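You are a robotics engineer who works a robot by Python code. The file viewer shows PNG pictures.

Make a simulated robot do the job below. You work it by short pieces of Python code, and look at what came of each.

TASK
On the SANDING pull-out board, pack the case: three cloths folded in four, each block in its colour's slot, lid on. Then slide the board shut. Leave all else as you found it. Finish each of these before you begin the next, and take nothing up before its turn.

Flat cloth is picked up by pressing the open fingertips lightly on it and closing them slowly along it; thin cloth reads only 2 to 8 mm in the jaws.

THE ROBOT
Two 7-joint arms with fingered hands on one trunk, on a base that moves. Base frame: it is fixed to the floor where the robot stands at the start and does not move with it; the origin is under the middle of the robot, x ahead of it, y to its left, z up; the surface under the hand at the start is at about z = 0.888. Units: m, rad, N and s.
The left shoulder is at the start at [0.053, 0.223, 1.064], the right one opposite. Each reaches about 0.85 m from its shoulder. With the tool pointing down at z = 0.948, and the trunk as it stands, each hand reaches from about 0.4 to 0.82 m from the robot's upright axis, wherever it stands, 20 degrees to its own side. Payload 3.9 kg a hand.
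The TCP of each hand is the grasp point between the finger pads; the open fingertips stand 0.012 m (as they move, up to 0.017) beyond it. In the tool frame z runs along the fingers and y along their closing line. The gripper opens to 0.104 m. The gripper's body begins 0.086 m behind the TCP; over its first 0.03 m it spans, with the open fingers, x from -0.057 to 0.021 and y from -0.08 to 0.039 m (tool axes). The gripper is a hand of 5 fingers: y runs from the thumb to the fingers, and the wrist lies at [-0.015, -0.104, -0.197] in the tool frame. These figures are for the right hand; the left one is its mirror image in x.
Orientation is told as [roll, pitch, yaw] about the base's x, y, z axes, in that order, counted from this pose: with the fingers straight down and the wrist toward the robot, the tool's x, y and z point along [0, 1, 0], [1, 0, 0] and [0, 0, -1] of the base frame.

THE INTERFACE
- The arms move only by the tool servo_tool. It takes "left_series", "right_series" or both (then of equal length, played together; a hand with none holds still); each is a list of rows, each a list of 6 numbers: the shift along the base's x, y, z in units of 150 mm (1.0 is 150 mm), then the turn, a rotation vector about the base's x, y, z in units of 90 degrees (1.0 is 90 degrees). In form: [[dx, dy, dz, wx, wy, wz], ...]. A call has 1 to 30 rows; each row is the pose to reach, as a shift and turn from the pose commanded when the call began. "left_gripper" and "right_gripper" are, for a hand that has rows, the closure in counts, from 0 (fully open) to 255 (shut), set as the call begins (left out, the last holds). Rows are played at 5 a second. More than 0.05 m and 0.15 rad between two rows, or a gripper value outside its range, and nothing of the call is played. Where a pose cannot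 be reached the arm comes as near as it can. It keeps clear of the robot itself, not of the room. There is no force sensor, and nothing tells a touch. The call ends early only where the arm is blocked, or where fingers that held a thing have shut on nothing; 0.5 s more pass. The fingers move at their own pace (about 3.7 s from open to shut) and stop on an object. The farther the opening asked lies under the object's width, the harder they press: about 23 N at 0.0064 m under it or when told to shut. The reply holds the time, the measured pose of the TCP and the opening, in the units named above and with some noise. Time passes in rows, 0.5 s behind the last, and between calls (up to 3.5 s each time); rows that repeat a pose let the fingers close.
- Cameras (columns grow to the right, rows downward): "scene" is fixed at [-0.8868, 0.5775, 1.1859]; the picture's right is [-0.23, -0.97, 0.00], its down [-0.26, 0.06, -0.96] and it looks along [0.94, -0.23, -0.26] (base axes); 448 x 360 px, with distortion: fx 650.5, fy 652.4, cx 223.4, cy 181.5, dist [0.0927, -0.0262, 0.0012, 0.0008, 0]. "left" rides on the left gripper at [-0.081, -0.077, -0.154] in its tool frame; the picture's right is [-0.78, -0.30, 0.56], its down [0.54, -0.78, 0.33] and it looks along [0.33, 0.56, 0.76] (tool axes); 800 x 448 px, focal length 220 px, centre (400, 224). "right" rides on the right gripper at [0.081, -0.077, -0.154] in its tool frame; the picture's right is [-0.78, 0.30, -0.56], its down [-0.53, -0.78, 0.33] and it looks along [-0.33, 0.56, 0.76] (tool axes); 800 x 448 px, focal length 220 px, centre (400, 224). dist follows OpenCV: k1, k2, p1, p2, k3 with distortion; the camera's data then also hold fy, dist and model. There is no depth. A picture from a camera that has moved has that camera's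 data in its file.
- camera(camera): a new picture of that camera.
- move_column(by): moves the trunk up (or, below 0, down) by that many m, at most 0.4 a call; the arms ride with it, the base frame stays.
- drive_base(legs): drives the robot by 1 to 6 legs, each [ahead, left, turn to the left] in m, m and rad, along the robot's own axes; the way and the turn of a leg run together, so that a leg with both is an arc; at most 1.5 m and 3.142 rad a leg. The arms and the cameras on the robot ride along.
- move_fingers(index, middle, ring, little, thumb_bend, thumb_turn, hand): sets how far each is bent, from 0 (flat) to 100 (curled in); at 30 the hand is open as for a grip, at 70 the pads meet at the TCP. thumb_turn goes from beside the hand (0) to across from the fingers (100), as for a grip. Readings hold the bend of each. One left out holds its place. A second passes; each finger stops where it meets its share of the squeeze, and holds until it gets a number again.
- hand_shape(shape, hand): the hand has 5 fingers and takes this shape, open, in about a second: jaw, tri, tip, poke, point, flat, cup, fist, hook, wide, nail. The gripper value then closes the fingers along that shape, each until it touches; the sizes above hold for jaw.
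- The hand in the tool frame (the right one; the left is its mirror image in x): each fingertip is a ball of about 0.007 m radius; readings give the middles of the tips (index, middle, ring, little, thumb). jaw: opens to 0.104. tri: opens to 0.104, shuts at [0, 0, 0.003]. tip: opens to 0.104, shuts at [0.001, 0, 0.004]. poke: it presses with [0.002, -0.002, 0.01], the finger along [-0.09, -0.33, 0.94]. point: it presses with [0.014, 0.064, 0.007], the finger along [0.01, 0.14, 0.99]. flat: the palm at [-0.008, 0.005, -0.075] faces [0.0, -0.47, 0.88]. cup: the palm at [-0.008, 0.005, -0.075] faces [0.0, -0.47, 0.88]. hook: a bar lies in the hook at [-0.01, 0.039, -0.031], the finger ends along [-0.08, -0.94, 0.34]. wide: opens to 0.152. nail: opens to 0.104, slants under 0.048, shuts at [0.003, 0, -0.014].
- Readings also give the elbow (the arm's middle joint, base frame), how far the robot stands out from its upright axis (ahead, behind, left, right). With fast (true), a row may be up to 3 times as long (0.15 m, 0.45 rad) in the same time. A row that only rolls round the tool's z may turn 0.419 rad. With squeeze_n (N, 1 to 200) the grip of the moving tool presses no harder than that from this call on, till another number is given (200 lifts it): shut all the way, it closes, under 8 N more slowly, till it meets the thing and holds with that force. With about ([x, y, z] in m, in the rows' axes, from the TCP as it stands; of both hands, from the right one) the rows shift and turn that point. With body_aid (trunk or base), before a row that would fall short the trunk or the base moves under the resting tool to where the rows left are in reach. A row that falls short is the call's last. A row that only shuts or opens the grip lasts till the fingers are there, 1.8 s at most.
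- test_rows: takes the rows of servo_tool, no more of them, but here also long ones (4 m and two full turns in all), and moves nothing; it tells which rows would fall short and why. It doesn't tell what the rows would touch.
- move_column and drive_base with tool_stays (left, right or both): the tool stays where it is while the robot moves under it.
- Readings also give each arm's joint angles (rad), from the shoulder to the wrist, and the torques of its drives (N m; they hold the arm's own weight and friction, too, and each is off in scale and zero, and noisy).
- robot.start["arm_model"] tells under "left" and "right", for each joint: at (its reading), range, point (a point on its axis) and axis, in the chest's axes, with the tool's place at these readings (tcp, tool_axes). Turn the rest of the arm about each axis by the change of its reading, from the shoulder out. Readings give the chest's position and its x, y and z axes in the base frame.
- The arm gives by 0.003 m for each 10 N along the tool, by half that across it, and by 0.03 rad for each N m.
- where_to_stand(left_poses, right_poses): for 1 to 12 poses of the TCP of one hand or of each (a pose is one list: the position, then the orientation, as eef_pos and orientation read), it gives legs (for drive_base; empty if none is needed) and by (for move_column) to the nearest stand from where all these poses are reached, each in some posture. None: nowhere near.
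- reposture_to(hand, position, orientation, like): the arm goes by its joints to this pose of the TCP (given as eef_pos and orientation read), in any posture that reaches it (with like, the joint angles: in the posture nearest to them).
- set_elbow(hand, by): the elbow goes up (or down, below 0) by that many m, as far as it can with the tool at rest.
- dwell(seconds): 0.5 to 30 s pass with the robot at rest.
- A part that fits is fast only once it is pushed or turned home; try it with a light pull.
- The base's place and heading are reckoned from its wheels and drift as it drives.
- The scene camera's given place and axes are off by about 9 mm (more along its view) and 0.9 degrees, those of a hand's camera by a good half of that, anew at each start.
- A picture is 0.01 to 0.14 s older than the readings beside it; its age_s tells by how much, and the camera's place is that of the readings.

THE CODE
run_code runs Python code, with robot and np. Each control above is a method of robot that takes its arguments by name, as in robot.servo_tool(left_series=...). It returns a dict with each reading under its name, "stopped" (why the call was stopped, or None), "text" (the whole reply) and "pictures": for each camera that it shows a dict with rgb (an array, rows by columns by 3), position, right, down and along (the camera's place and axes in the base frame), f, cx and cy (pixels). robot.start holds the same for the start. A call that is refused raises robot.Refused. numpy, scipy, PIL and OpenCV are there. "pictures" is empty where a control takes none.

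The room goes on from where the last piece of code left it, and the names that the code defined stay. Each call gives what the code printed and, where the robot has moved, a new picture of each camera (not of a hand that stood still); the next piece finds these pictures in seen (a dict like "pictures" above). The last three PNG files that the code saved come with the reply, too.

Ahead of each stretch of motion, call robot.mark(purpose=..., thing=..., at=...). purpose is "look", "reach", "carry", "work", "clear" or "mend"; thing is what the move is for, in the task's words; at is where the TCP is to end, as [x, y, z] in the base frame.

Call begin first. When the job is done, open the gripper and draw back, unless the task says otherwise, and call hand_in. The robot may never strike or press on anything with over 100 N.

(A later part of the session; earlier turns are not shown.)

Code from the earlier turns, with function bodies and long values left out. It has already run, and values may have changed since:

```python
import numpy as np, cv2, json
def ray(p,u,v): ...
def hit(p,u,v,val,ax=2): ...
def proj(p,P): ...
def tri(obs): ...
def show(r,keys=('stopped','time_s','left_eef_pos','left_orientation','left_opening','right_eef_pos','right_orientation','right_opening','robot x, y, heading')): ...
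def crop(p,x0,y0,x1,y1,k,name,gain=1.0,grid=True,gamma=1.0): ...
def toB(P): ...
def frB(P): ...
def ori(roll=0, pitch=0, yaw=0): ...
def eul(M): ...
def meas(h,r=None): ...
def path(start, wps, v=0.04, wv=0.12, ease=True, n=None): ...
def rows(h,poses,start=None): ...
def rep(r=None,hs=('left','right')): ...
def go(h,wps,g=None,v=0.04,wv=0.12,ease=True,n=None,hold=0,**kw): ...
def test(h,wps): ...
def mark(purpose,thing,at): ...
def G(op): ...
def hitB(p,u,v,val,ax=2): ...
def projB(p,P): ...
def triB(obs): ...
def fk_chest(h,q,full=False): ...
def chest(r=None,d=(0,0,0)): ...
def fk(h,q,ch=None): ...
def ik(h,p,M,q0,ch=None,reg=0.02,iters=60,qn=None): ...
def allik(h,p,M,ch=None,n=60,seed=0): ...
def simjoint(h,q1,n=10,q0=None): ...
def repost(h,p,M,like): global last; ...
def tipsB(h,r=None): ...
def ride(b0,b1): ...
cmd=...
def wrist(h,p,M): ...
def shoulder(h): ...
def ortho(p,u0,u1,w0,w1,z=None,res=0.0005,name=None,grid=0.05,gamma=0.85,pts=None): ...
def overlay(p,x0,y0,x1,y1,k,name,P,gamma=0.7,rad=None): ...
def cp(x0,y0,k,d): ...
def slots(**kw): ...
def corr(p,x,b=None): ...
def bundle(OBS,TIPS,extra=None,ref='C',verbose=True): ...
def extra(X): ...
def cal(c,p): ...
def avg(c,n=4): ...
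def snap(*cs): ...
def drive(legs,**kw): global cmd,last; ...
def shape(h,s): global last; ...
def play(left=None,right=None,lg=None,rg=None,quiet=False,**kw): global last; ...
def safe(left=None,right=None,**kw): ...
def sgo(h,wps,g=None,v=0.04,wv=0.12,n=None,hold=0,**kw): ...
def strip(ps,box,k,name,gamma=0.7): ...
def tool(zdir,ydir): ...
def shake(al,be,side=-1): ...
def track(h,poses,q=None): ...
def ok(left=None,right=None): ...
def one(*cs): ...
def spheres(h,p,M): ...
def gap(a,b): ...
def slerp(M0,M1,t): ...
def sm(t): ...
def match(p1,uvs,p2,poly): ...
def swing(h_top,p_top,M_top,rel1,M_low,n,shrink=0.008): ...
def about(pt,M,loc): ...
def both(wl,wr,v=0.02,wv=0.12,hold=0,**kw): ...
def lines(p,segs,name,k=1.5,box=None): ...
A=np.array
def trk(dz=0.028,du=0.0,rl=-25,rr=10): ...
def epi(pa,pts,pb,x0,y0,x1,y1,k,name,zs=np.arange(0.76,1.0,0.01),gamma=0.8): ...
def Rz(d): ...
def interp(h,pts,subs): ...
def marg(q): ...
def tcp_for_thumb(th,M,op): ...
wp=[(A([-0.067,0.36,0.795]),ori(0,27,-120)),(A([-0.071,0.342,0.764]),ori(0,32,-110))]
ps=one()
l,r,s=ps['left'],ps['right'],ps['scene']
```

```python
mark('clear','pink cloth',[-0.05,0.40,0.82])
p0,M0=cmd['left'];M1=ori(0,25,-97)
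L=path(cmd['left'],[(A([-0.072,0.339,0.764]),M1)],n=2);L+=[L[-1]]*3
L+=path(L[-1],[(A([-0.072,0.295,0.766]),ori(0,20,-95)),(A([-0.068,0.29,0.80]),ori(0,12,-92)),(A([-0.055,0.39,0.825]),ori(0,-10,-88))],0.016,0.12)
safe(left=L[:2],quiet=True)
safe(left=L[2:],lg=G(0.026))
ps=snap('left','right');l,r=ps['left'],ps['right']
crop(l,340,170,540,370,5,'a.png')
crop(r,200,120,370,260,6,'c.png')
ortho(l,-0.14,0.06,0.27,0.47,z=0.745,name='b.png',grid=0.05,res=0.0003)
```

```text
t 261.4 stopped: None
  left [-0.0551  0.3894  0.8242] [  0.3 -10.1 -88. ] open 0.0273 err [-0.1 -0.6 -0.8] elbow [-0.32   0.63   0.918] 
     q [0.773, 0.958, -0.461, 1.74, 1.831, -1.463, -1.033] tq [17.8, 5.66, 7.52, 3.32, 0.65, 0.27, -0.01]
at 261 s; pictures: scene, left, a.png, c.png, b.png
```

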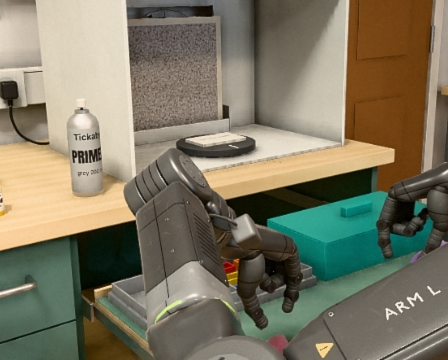

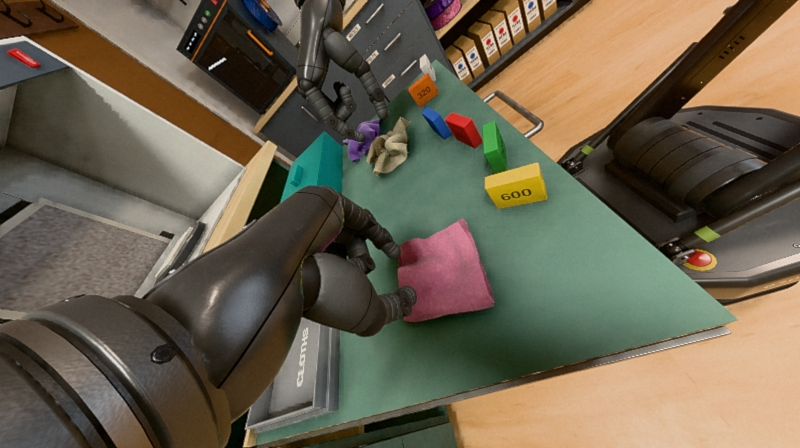

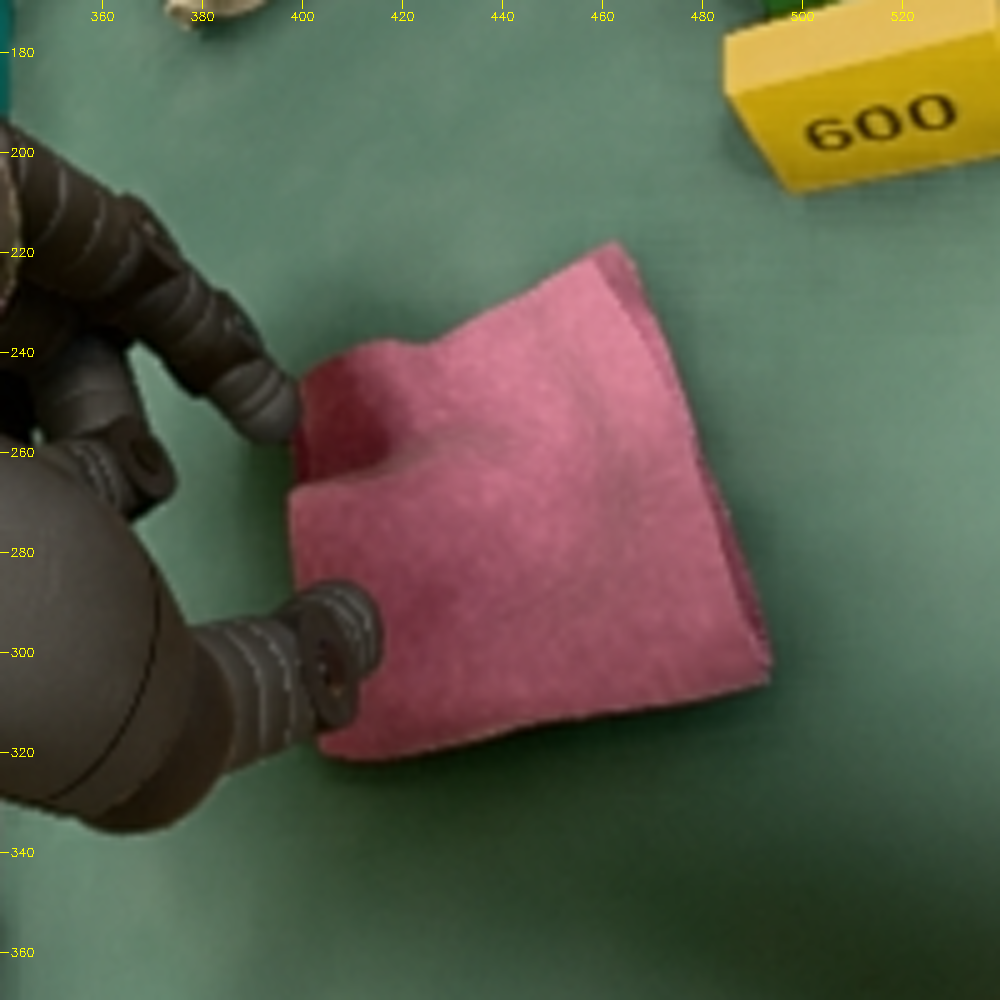

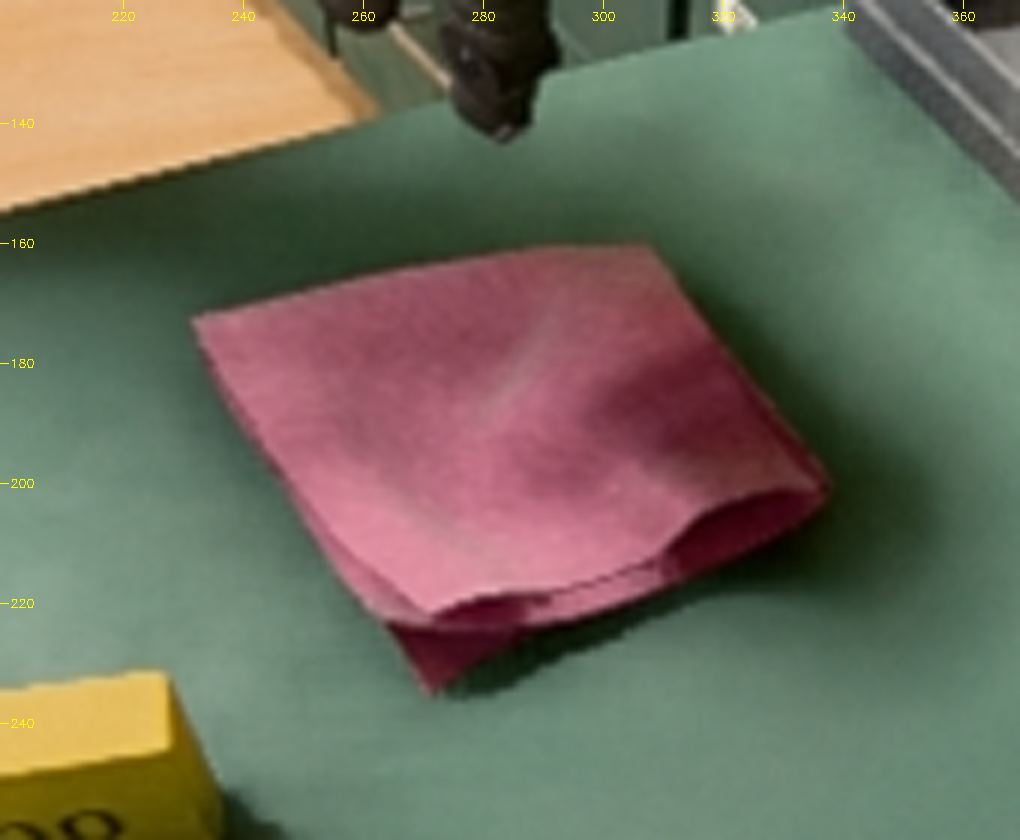

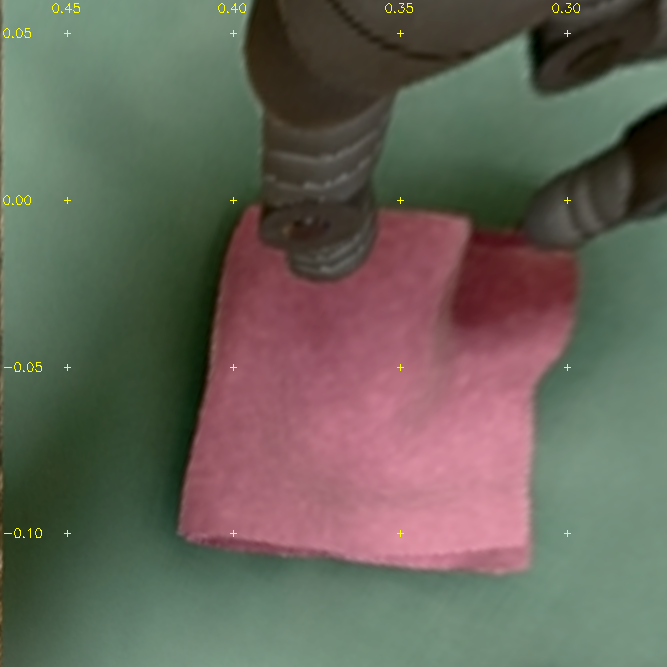

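```python
for k,a,b in [('near crease',(493.5,305),(231.5,172.5)),('far crease',(403,317),(307,160.5)),('top open',(458,220.5),(271,222)),('2nd open',(463,218),(263,222)),('far right',(400,246),(337.5,200))]:
    X,e=triB([(l,*a),(r,*b)]);print(k,X.round(4),e)
Mq=ori(30,-5,-92)
for p,M in [([-0.055,0.39,0.746],Mq),([0.0,0.36,0.87],Mq),([0.205,0.335,0.86],Mq),([0.205,0.385,0.81],ori(30,-15,-90)),([0.205,0.42,0.755],ori(30,-20,-90)),([0.205,0.42,0.755],ori(38,-20,-88)),([0.205,0.42,0.755],ori(35,-10,-85))]:
    S_,r_=spheres('left',A(p),M)
    print(p,ok(left=path(cmd['left'],[(A(p),M)],0.05,0.2)),'wrist d',np.linalg.norm(wrist('left',A(p),M)-shoulder('left')).round(3) if False else '', 'max u',(S_[:,0]+r_).max().round(3))
```

```text
near crease [-0.0984  0.4153  0.743 ] [1.9 1.4]
far crease [-0.0003  0.3919  0.7449] [0.8 0.6]
top open [-0.1043  0.318   0.7532] [1.1 1.2]
2nd open [-0.1115  0.321   0.7562] [0.9 0.9]
far right [-0.0165  0.3029  0.7513] [2.4 2.3]
[-0.055, 0.39, 0.746] OK wrist d  max u -0.042
[0.0, 0.36, 0.87] OK wrist d  max u 0.013
[0.205, 0.335, 0.86] OK wrist d  max u 0.218
[0.205, 0.385, 0.81] OK wrist d  max u 0.218
[0.205, 0.42, 0.755] OK wrist d  max u 0.218
[0.205, 0.42, 0.755] OK wrist d  max u 0.216
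[0.205, 0.42, 0.755] OK wrist d  max u 0.216
at 261 s; pictures: scene
```

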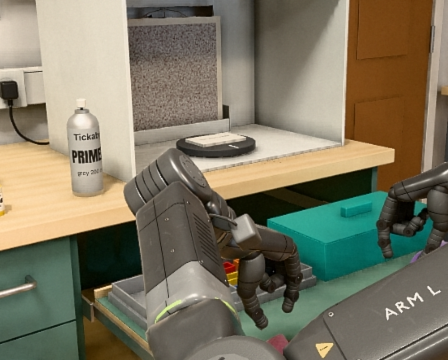

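```python
Mq=ori(30,-6,-97)
def tcp_for_index(ix,M,op): return A(ix)-(op/2+0.0075)*M[:,1]-0.003*M[:,2]
ix=A([-0.057,0.366,0.7462]);op=0.041
tg=tcp_for_index(ix,Mq,op);print(tg.round(4),(tg-(op/2+0.0075)*Mq[:,1]+0.003*Mq[:,2]).round(4))
mark('reach','pink cloth',tg)
sgo('left',[(tg+A([0,0,0.028]),Mq),(tg,Mq)],g=G(op),v=0.011,wv=0.1,hold=1)
ps=one('left','right');l,r=ps['left'],ps['right']
T=tipsB('left');print(T[[0,4]].round(4))
overlay(l,330,190,520,370,5,'a.png',T[[0,4]],rad=0.007)
crop(r,200,120,370,260,6,'c.png')
```

```text
[-0.0551  0.3941  0.7459] [-0.0502  0.4213  0.7403]
t 263.5 stopped: None
  left [-0.0557  0.3933  0.7456] [ 30.3  -6.  -96.8] open 0.0408 err [-0.7 -0.8 -0.3] elbow [-0.404  0.65   0.904] 
     q [0.305, 1.058, -0.319, 1.944, 1.679, -0.956, -1.548] tq [11.12, 8.49, 7.83, 4.02, 0.59, 0.42, 0.01]
[[-0.0576  0.3652  0.7453]
 [-0.0511  0.4206  0.7401]]
at 263 s; pictures: scene, left, a.png, c.png
```

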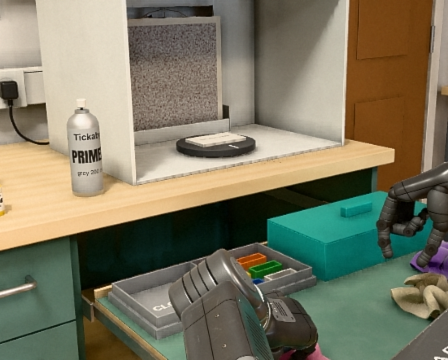

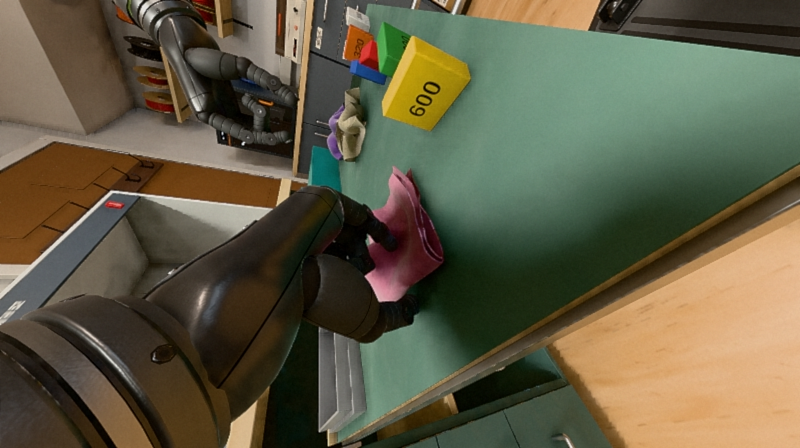

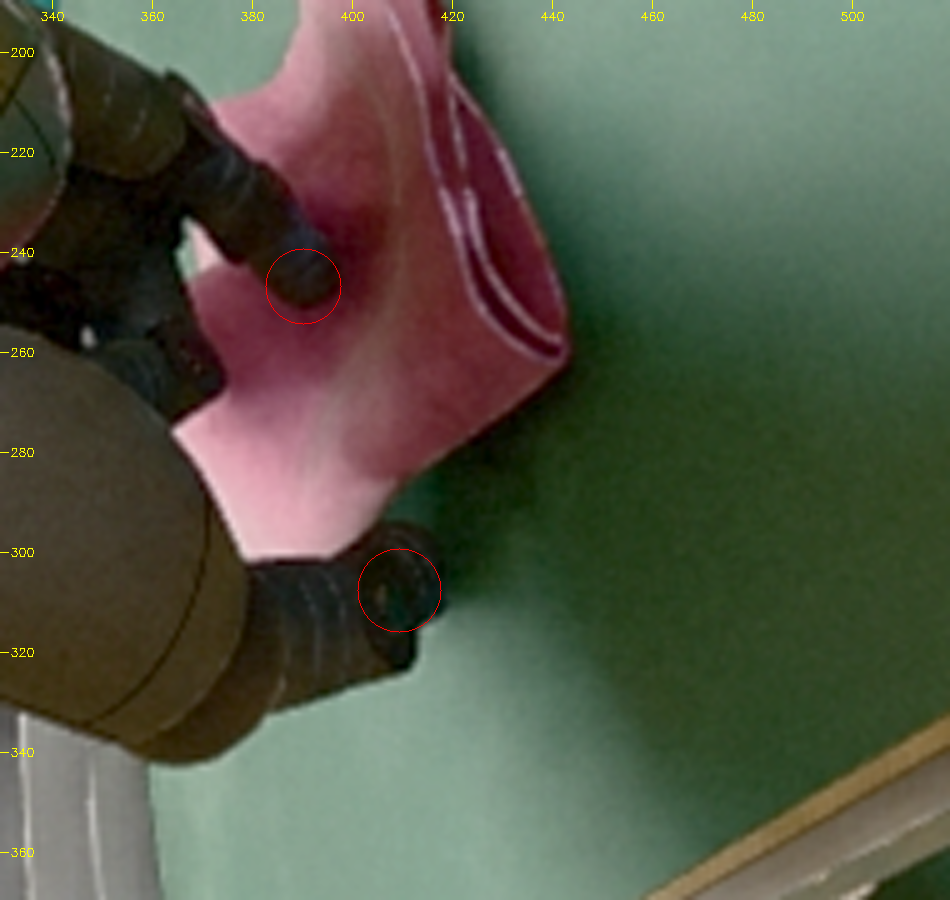

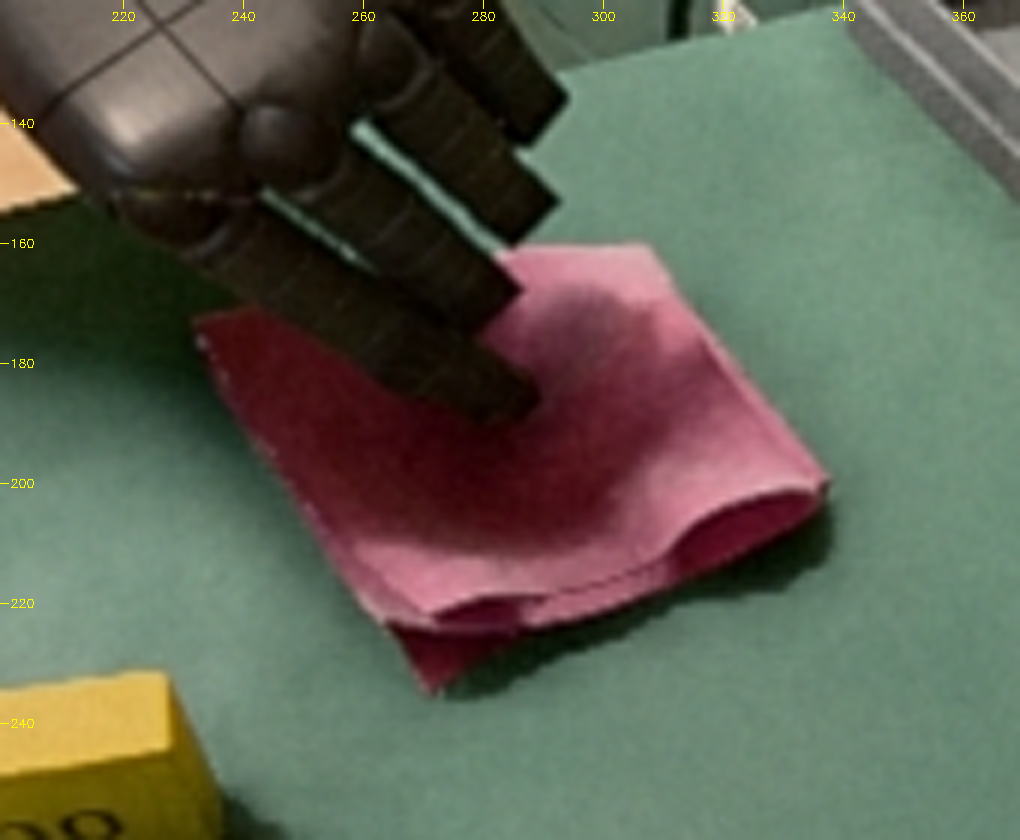

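```python
ix=A([-0.057,0.366,0.7448]);Mq2=ori(30,-5,-97)
L=[(tcp_for_index(ix,Mq2,o),Mq2) for o in (0.036,0.030,0.025,0.019,0.014,0.012,0.012)]
mark('work','pink cloth',L[-1][0])
safe(left=L,lg=G(0.014),squeeze_n=15)
ps=one('left','right');l,r=ps['left'],ps['right']
T=tipsB('left');print(T[[0,4]].round(4))
overlay(l,340,170,500,330,6,'a.png',T[[0,4]],rad=0.007)
crop(r,200,120,370,260,6,'c.png')
```

```text
t 265.3 stopped: None
  left [-0.057   0.3792  0.746 ] [ 30.2  -5.  -96.8] open 0.0089 err [-0.2 -0.6 -0.2] elbow [-0.398  0.646  0.9  ] 
     q [0.335, 1.04, -0.356, 1.979, 1.607, -0.955, -1.475] tq [12.45, 7.1, 7.21, 4.2, 0.55, 0.43, -0.02]
[[-0.0584  0.3707  0.7427]
 [-0.0549  0.3882  0.7429]]
at 265 s; pictures: scene, left, a.png, c.png
```

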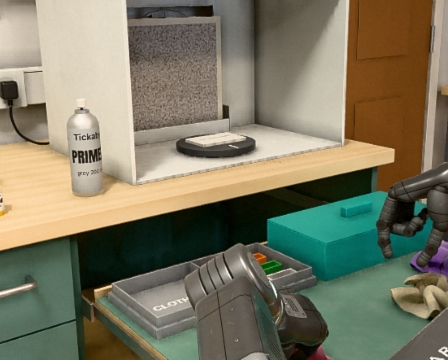

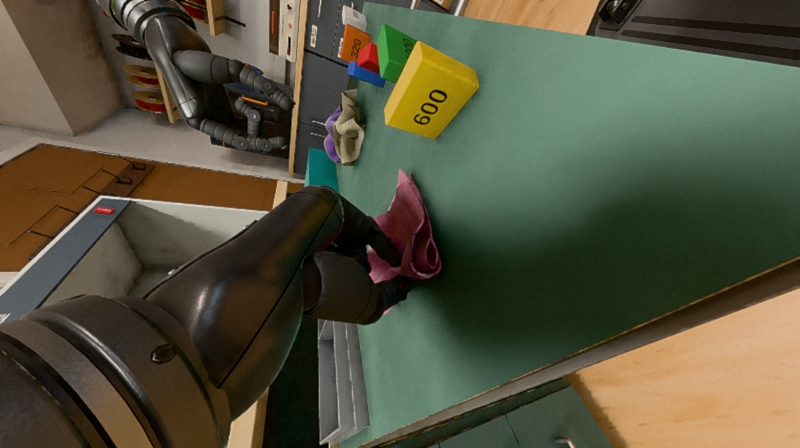

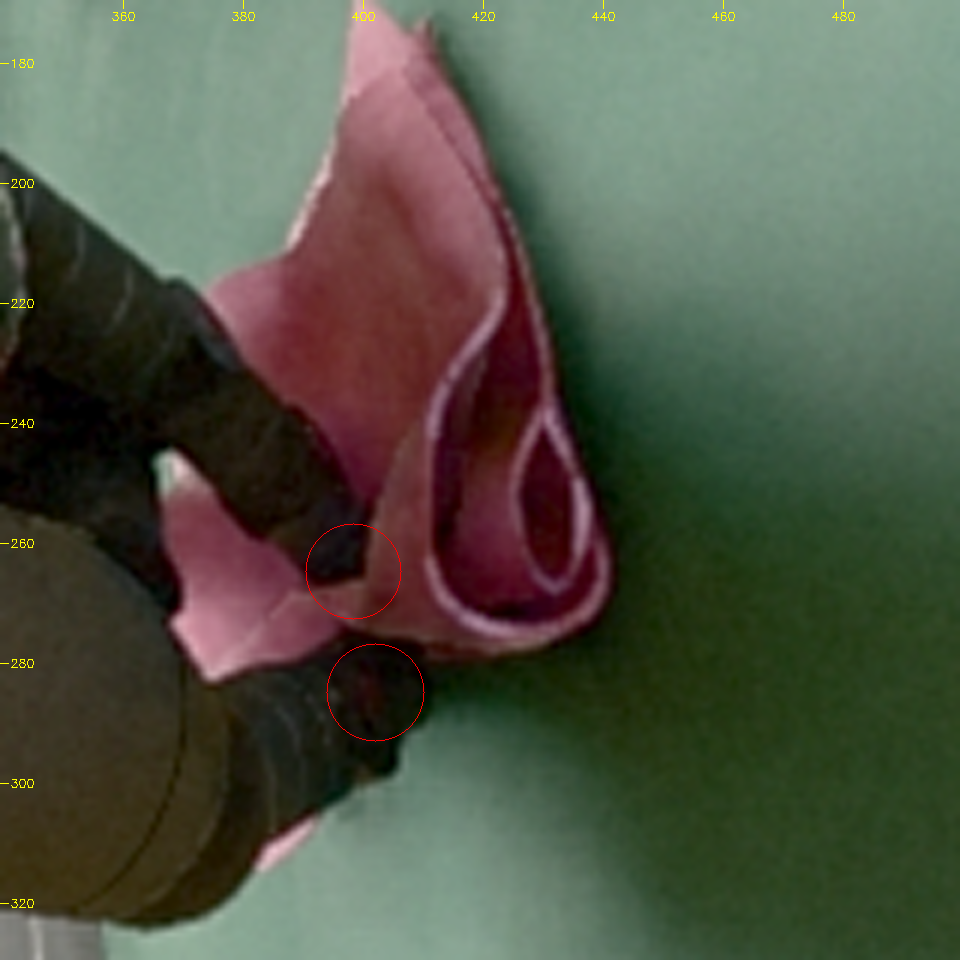

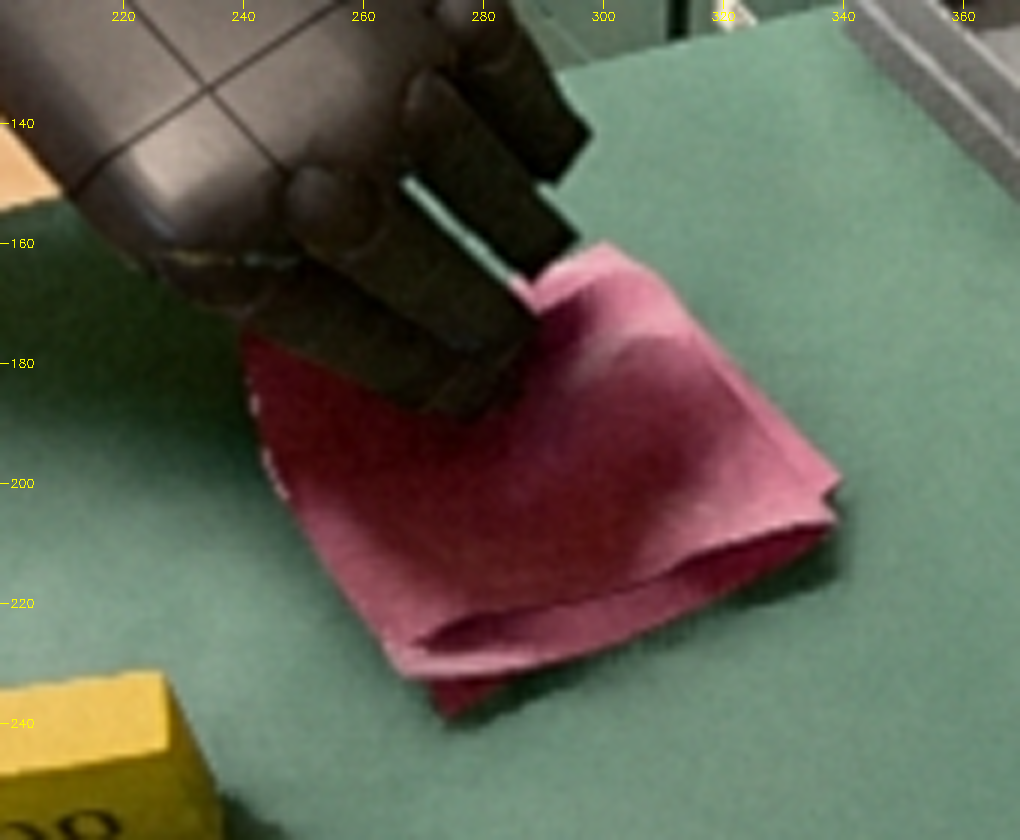

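```python
p0=cmd['left'][0]
go('left',[(p0,Mq2)],n=1,hold=3,g=255,squeeze_n=15)
T=tipsB('left');print(T[[0,4]].round(4),np.linalg.norm(T[0]-T[4]))
mark('carry','pink cloth',[0.205,0.42,0.755])
sgo('left',[(p0+A([0,0.003,0.032]),ori(30,-14,-95))],v=0.008,wv=0.06)
ps=one('left','right');l,r=ps['left'],ps['right']
T=tipsB('left');print(T[[0,4]].round(4),np.linalg.norm(T[0]-T[4]))
overlay(l,340,170,500,330,6,'a.png',T[[0,4]],rad=0.007)
crop(r,200,120,370,260,6,'c.png',gamma=0.7)
```

```text
t 266.9 stopped: None
  left [-0.0571  0.3791  0.7462] [ 30.2  -5.  -96.8] open 0.0038 err [-0.2 -0.7 -0. ] elbow [-0.399  0.646  0.9  ] 
     q [0.335, 1.04, -0.356, 1.979, 1.607, -0.955, -1.475] tq [11.95, 7.99, 7.37, 4.31, 0.46, 0.44, 0.02]
[[-0.0593  0.3729  0.7426]
 [-0.0514  0.3839  0.7478]] 0.014475496537252188
t 268.5 stopped: None
  left [-0.0568  0.3821  0.7775] [ 30.3 -14.1 -95.1] open 0.0035 err [ 0.1 -0.6 -0.7] elbow [-0.41   0.651  0.903] 
     q [0.265, 1.056, -0.232, 1.958, 1.819, -0.944, -1.543] tq [11.2, 7.79, 8.02, 4.13, 0.74, 0.39, -0.03]
[[-0.0571  0.3758  0.7753]
 [-0.0513  0.3873  0.7783]] 0.013265745361644767
at 269 s; pictures: scene, left, a.png, c.png
```

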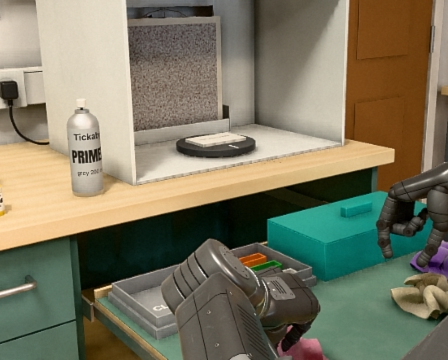

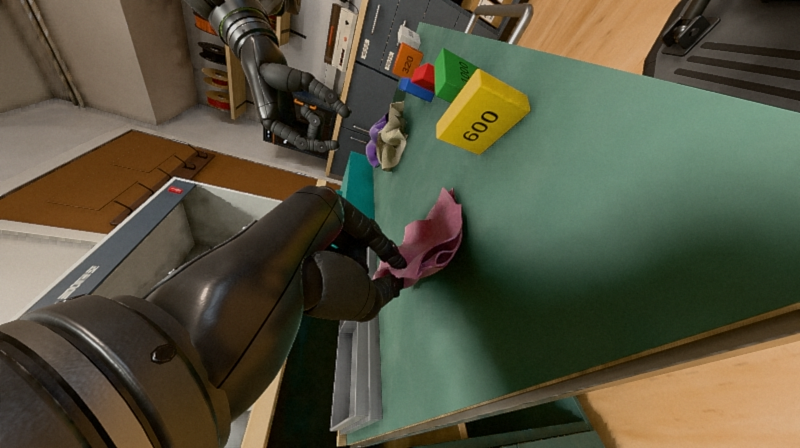

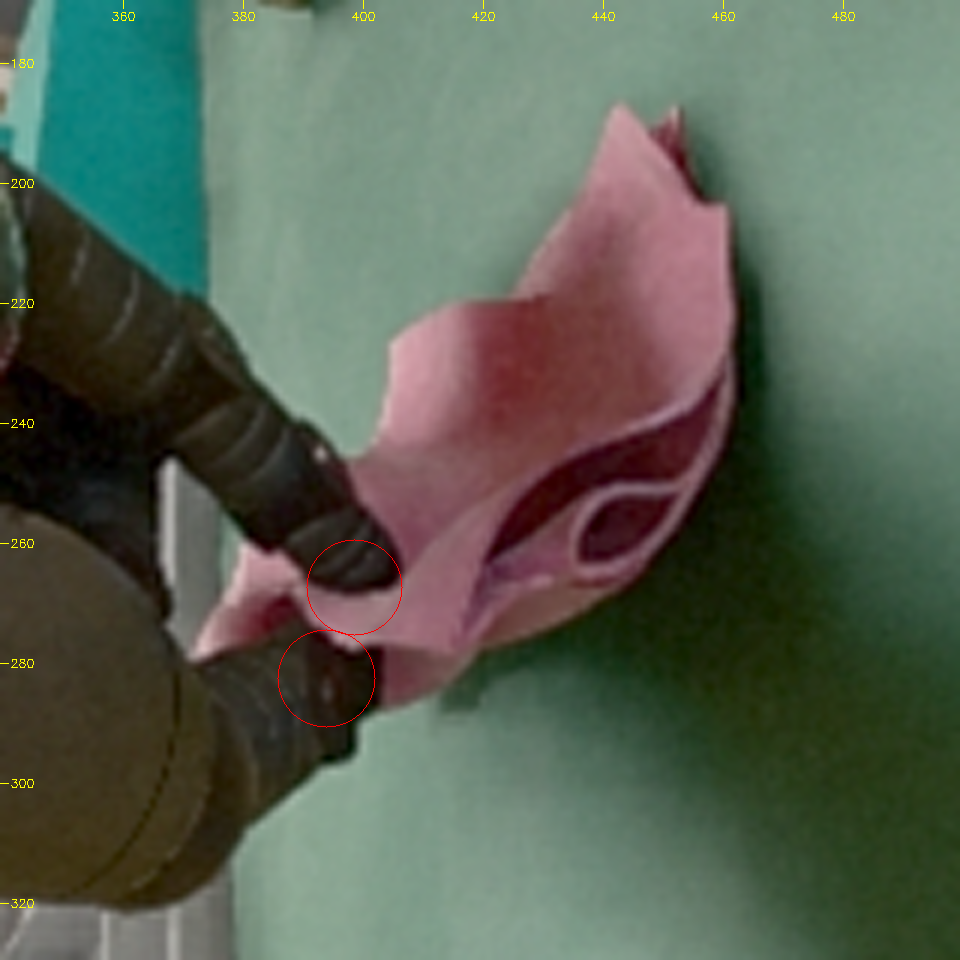

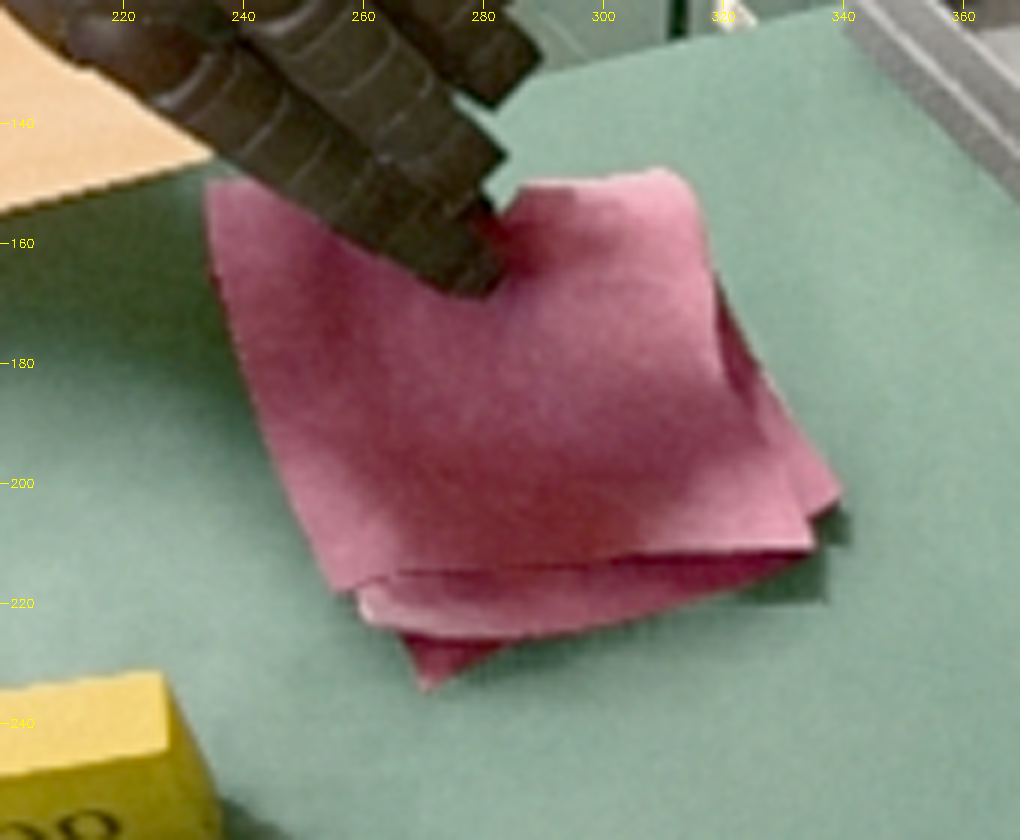

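```python
mark('work','pink cloth',[-0.05,0.497,0.752])
sgo('left',[(A([-0.052,0.43,0.762]),ori(30,-28,-90)),(A([-0.048,0.497,0.752]),ori(30,-42,-86))],v=0.016,wv=0.1)
ps=one('left','right');l,r=ps['left'],ps['right']
crop(l,340,170,520,330,6,'a.png',gamma=0.7)
crop(r,180,70,350,210,6,'c.png',gamma=0.7)
ortho(r,-0.14,0.06,0.35,0.55,z=0.745,name='b.png',grid=0.05,res=0.0003)
```

```text
t 271.0 stopped: None
  left [-0.0488  0.4962  0.7519] [ 30.2 -42.  -86. ] open 0.0035 err [-0.8 -0.8 -0.1] elbow [-0.442  0.617  0.852] 
     q [0.086, 0.855, 0.11, 1.421, 2.339, -1.258, -2.004] tq [9.4, 10.63, 6.83, 5.88, 0.96, 0.03, 0.1]
at 271 s; pictures: scene, left, a.png, c.png, b.png
```

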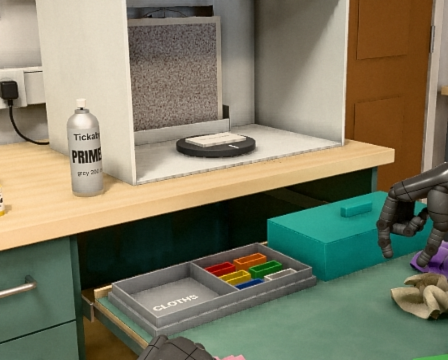

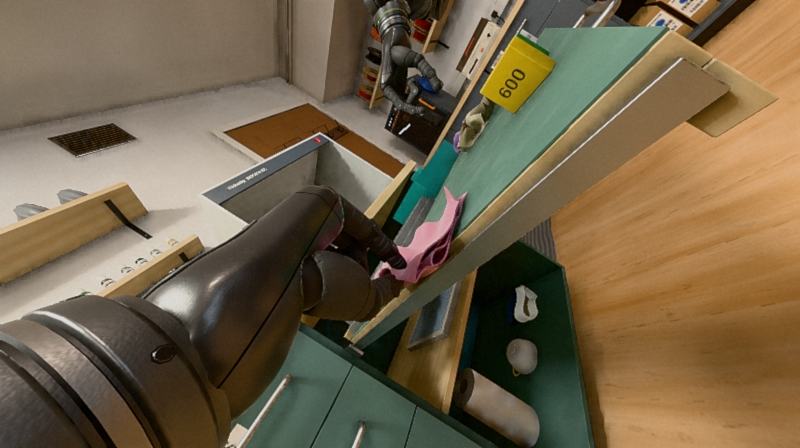

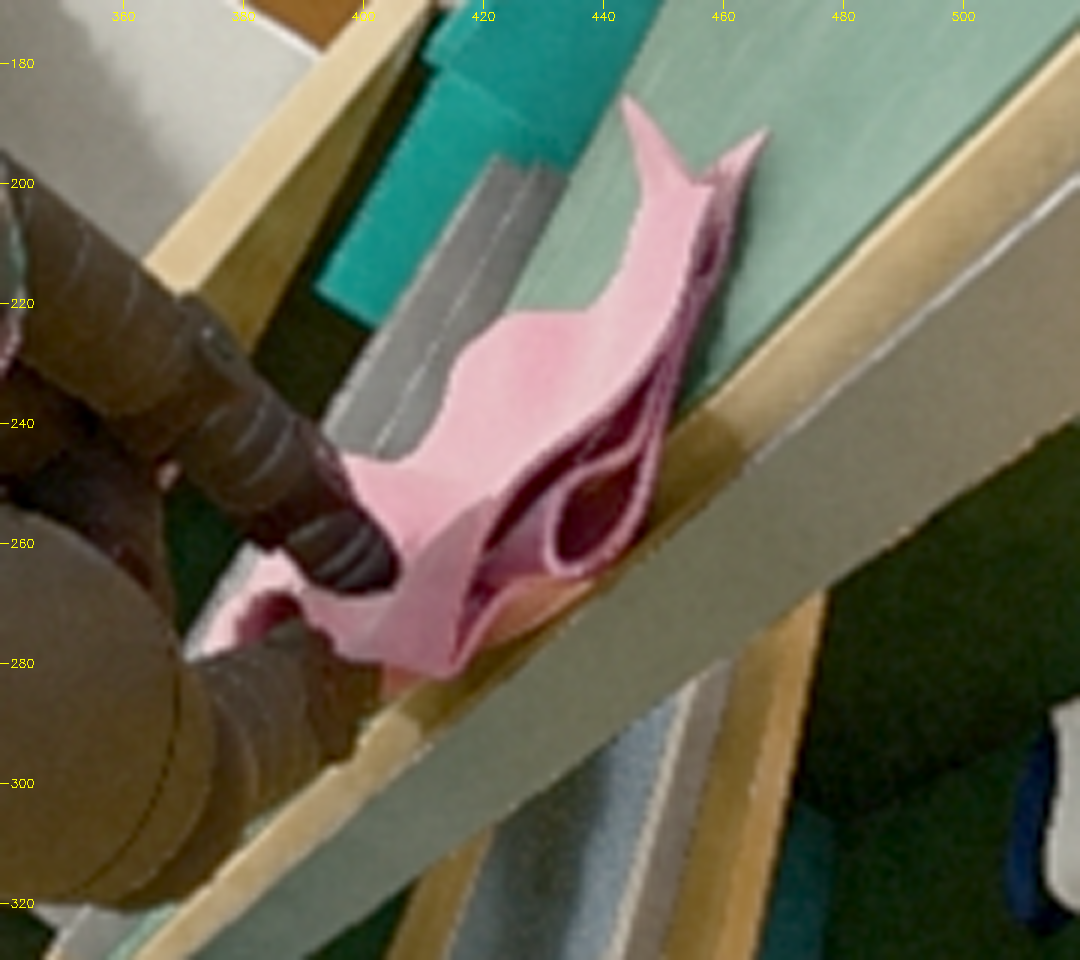

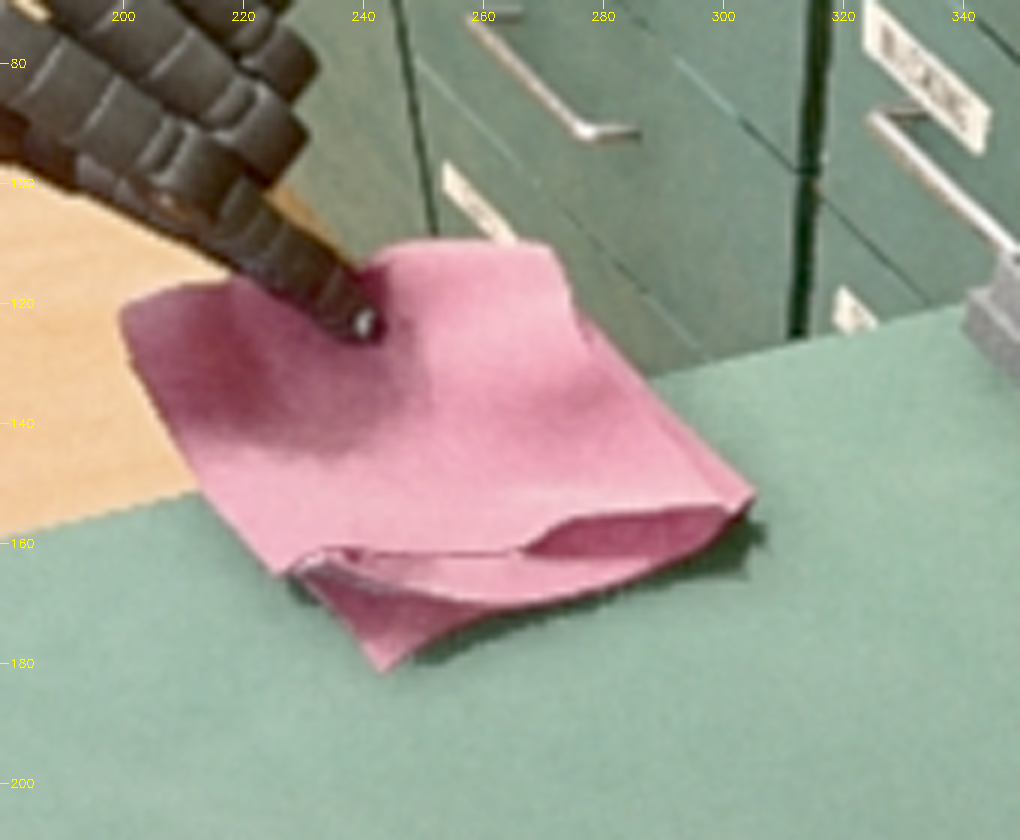

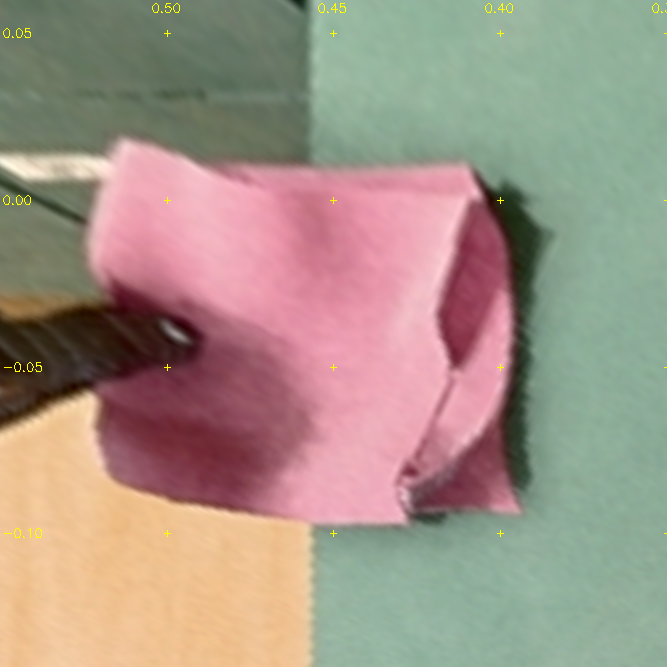

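```python
M0=cmd['left'][1];th=tipsB('left')[4];print(th.round(4))
M1=ori(30,-52,-88)
seq=[(0.503,0.747,0.008),(0.504,0.744,0.014),(0.505,0.738,0.02),(0.505,0.731,0.025),(0.503,0.724,0.031),(0.498,0.719,0.037),(0.492,0.717,0.042),(0.488,0.718,0.045),(0.4875,0.724,0.045),(0.4875,0.731,0.045)]
L=[]
for i,(w,z,o) in enumerate(seq):
    M=slerp(M0,M1,min(1,(i+1)/6));L.append((tcp_for_thumb([-0.047,w,z],M,o),M))
mark('reach','pink cloth',L[-1][0])
safe(left=L,lg=G(0.045))
ps=one('left','right');l,r=ps['left'],ps['right']
T=tipsB('left');print(T[[0,4]].round(4))
overlay(l,340,180,520,350,6,'a.png',T[[0,4]],rad=0.007)
crop(r,180,70,350,210,6,'c.png',gamma=0.7)
ortho(r,-0.14,0.06,0.35,0.55,z=0.745,name='b.png',grid=0.05,res=0.0003)
```

```text
[-0.0442  0.5018  0.7492]
t 273.6 stopped: None
  left [-0.0479  0.4705  0.7554] [ 30.4 -52.  -88.1] open 0.0448 err [ 0.  -0.5 -0.8] elbow [-0.432  0.597  0.832] 
     q [0.134, 0.77, 0.08, 1.354, 2.423, -1.333, -2.016] tq [11.54, 9.67, 6.45, 6.7, 1.13, -0.07, 0.1]
[[-0.0445  0.4496  0.7767]
 [-0.0468  0.4874  0.7305]]
at 274 s; pictures: scene, left, a.png, c.png, b.png
```

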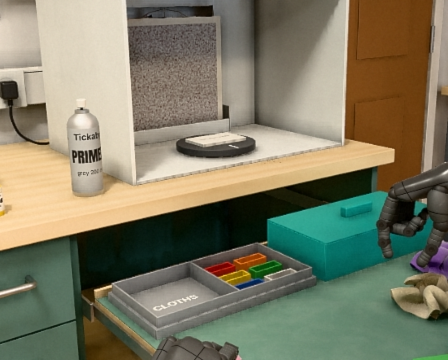

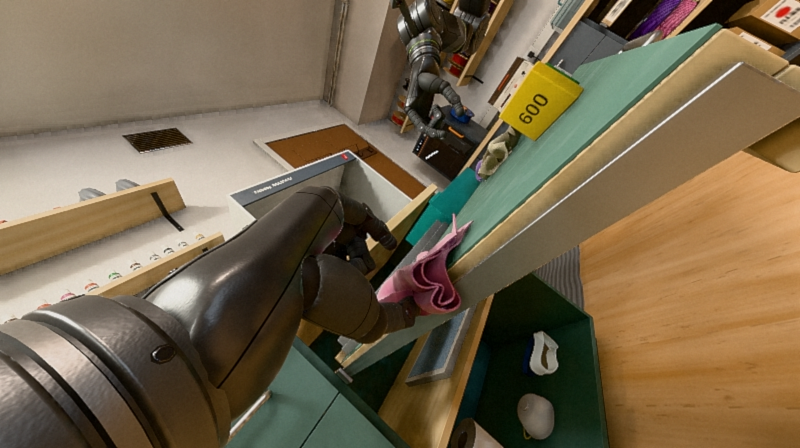

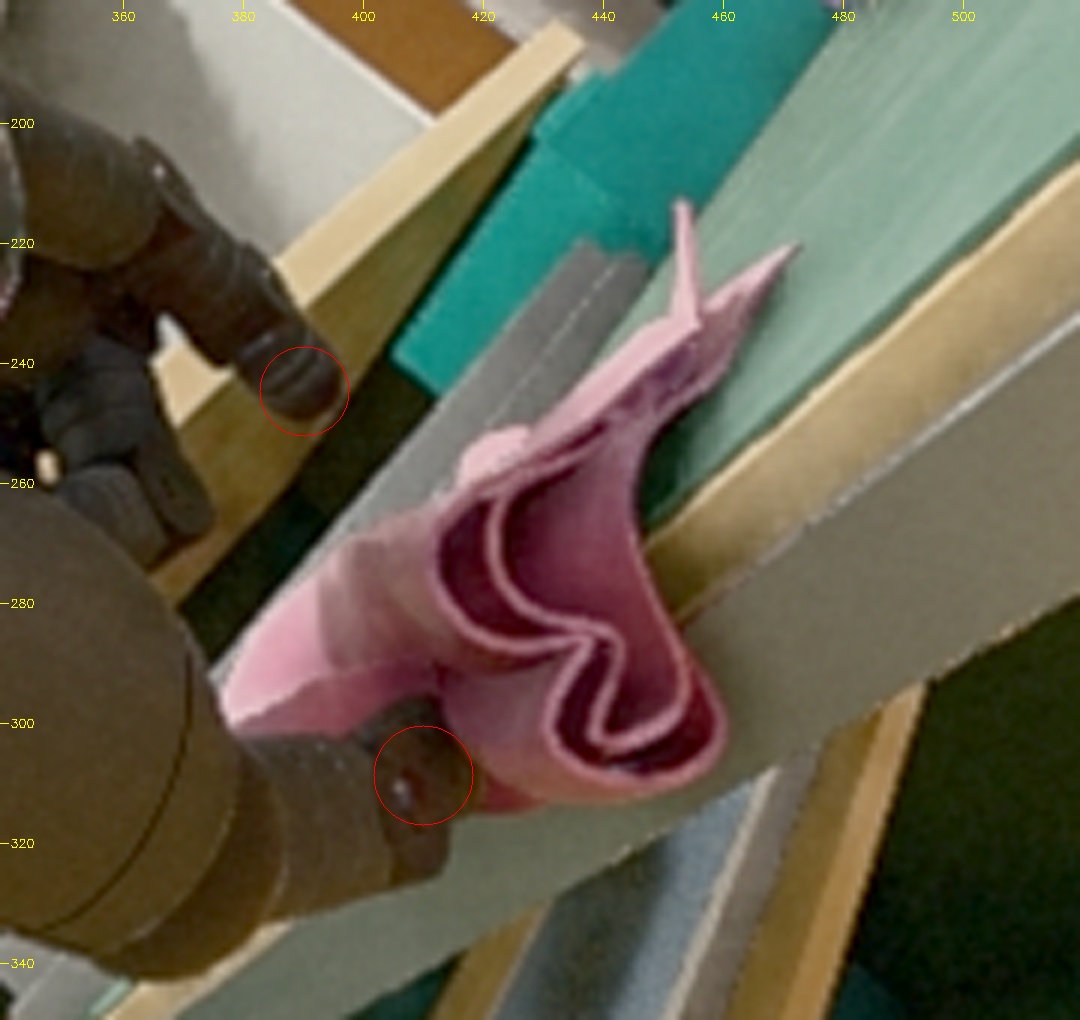

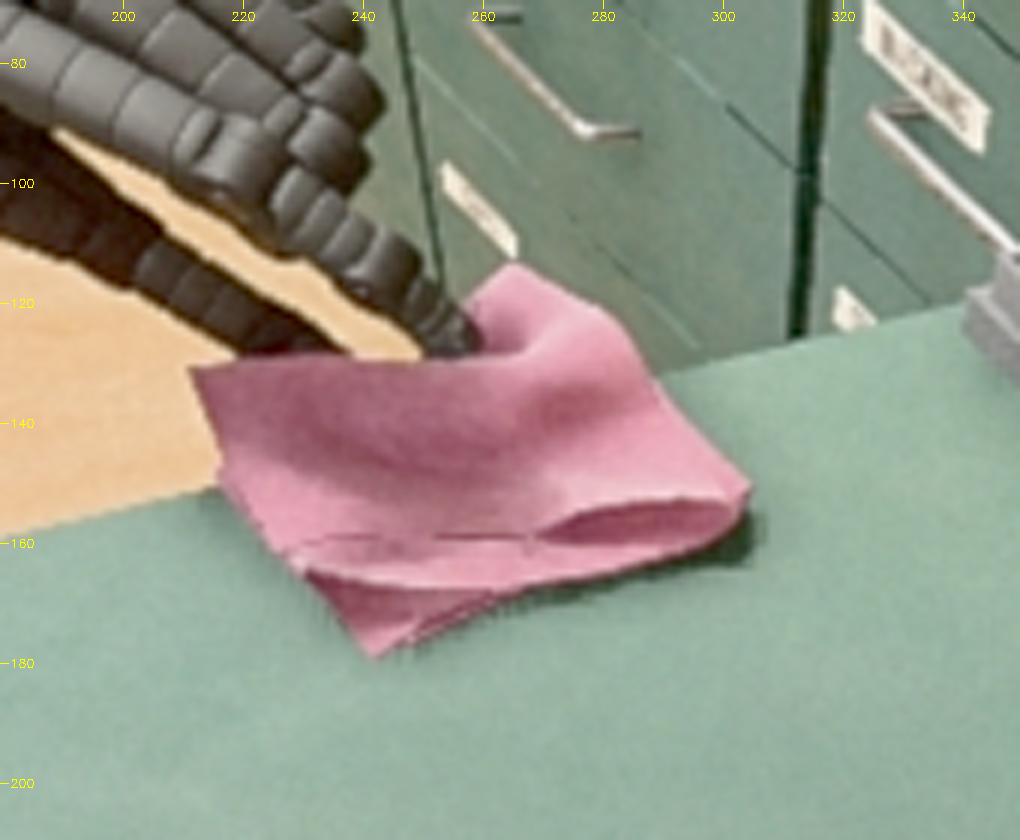

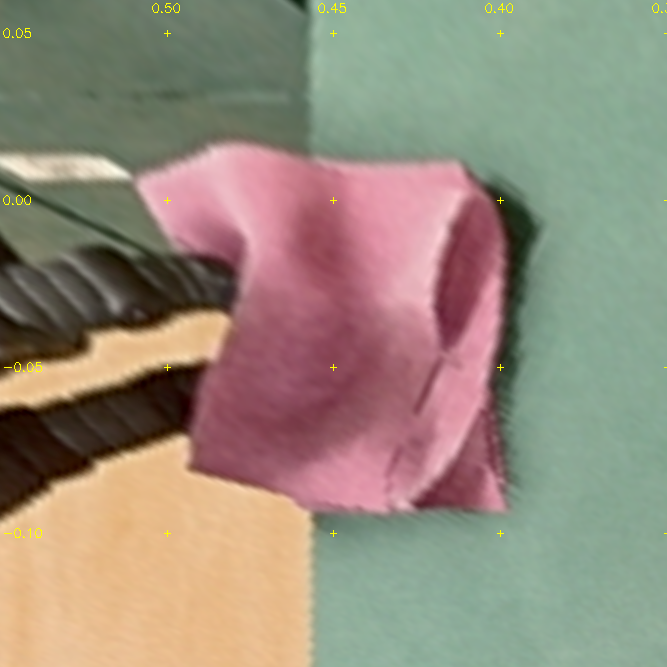

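```python
M2=ori(22,-76,-86)
mark('mend','pink cloth',[-0.047,0.50,0.73])
a=[(tcp_for_thumb([-0.047,0.50,0.729],M1,0.048),M1),(tcp_for_thumb([-0.047,0.515,0.727],M1,0.055),M1)]
L=path(cmd['left'],a,0.007,0.1,n=4)
L+=path(L[-1],[(tcp_for_thumb([-0.048,0.53,0.705],slerp(M1,M2,0.6),0.07),slerp(M1,M2,0.6)),(tcp_for_thumb([-0.048,0.522,0.688],M2,0.07),M2)],0.012,0.1)
safe(left=L,lg=G(0.07))
ps=one('left','right');l,r=ps['left'],ps['right']
T=tipsB('left');print(T[[0,4]].round(4))
overlay(l,340,170,520,350,6,'a.png',T[[0,4]],rad=0.007)
crop(r,180,70,350,210,6,'c.png',gamma=0.7)
```

```text
t 276.2 stopped: None
  left [-0.0487  0.5139  0.7292] [ 21.7 -76.1 -85.5] open 0.0702 err [-0.2 -0.4 -0.7] elbow [-0.337  0.558  0.824] 
     q [0.508, 0.623, 0.03, 0.565, 2.52, -1.909, -2.037] tq [15.16, 8.47, 3.2, 5.57, 0.83, -0.28, 0.0]
[[-0.0465  0.5006  0.7691]
 [-0.0487  0.5215  0.6875]]
at 276 s; pictures: scene, left, a.png, c.png
```

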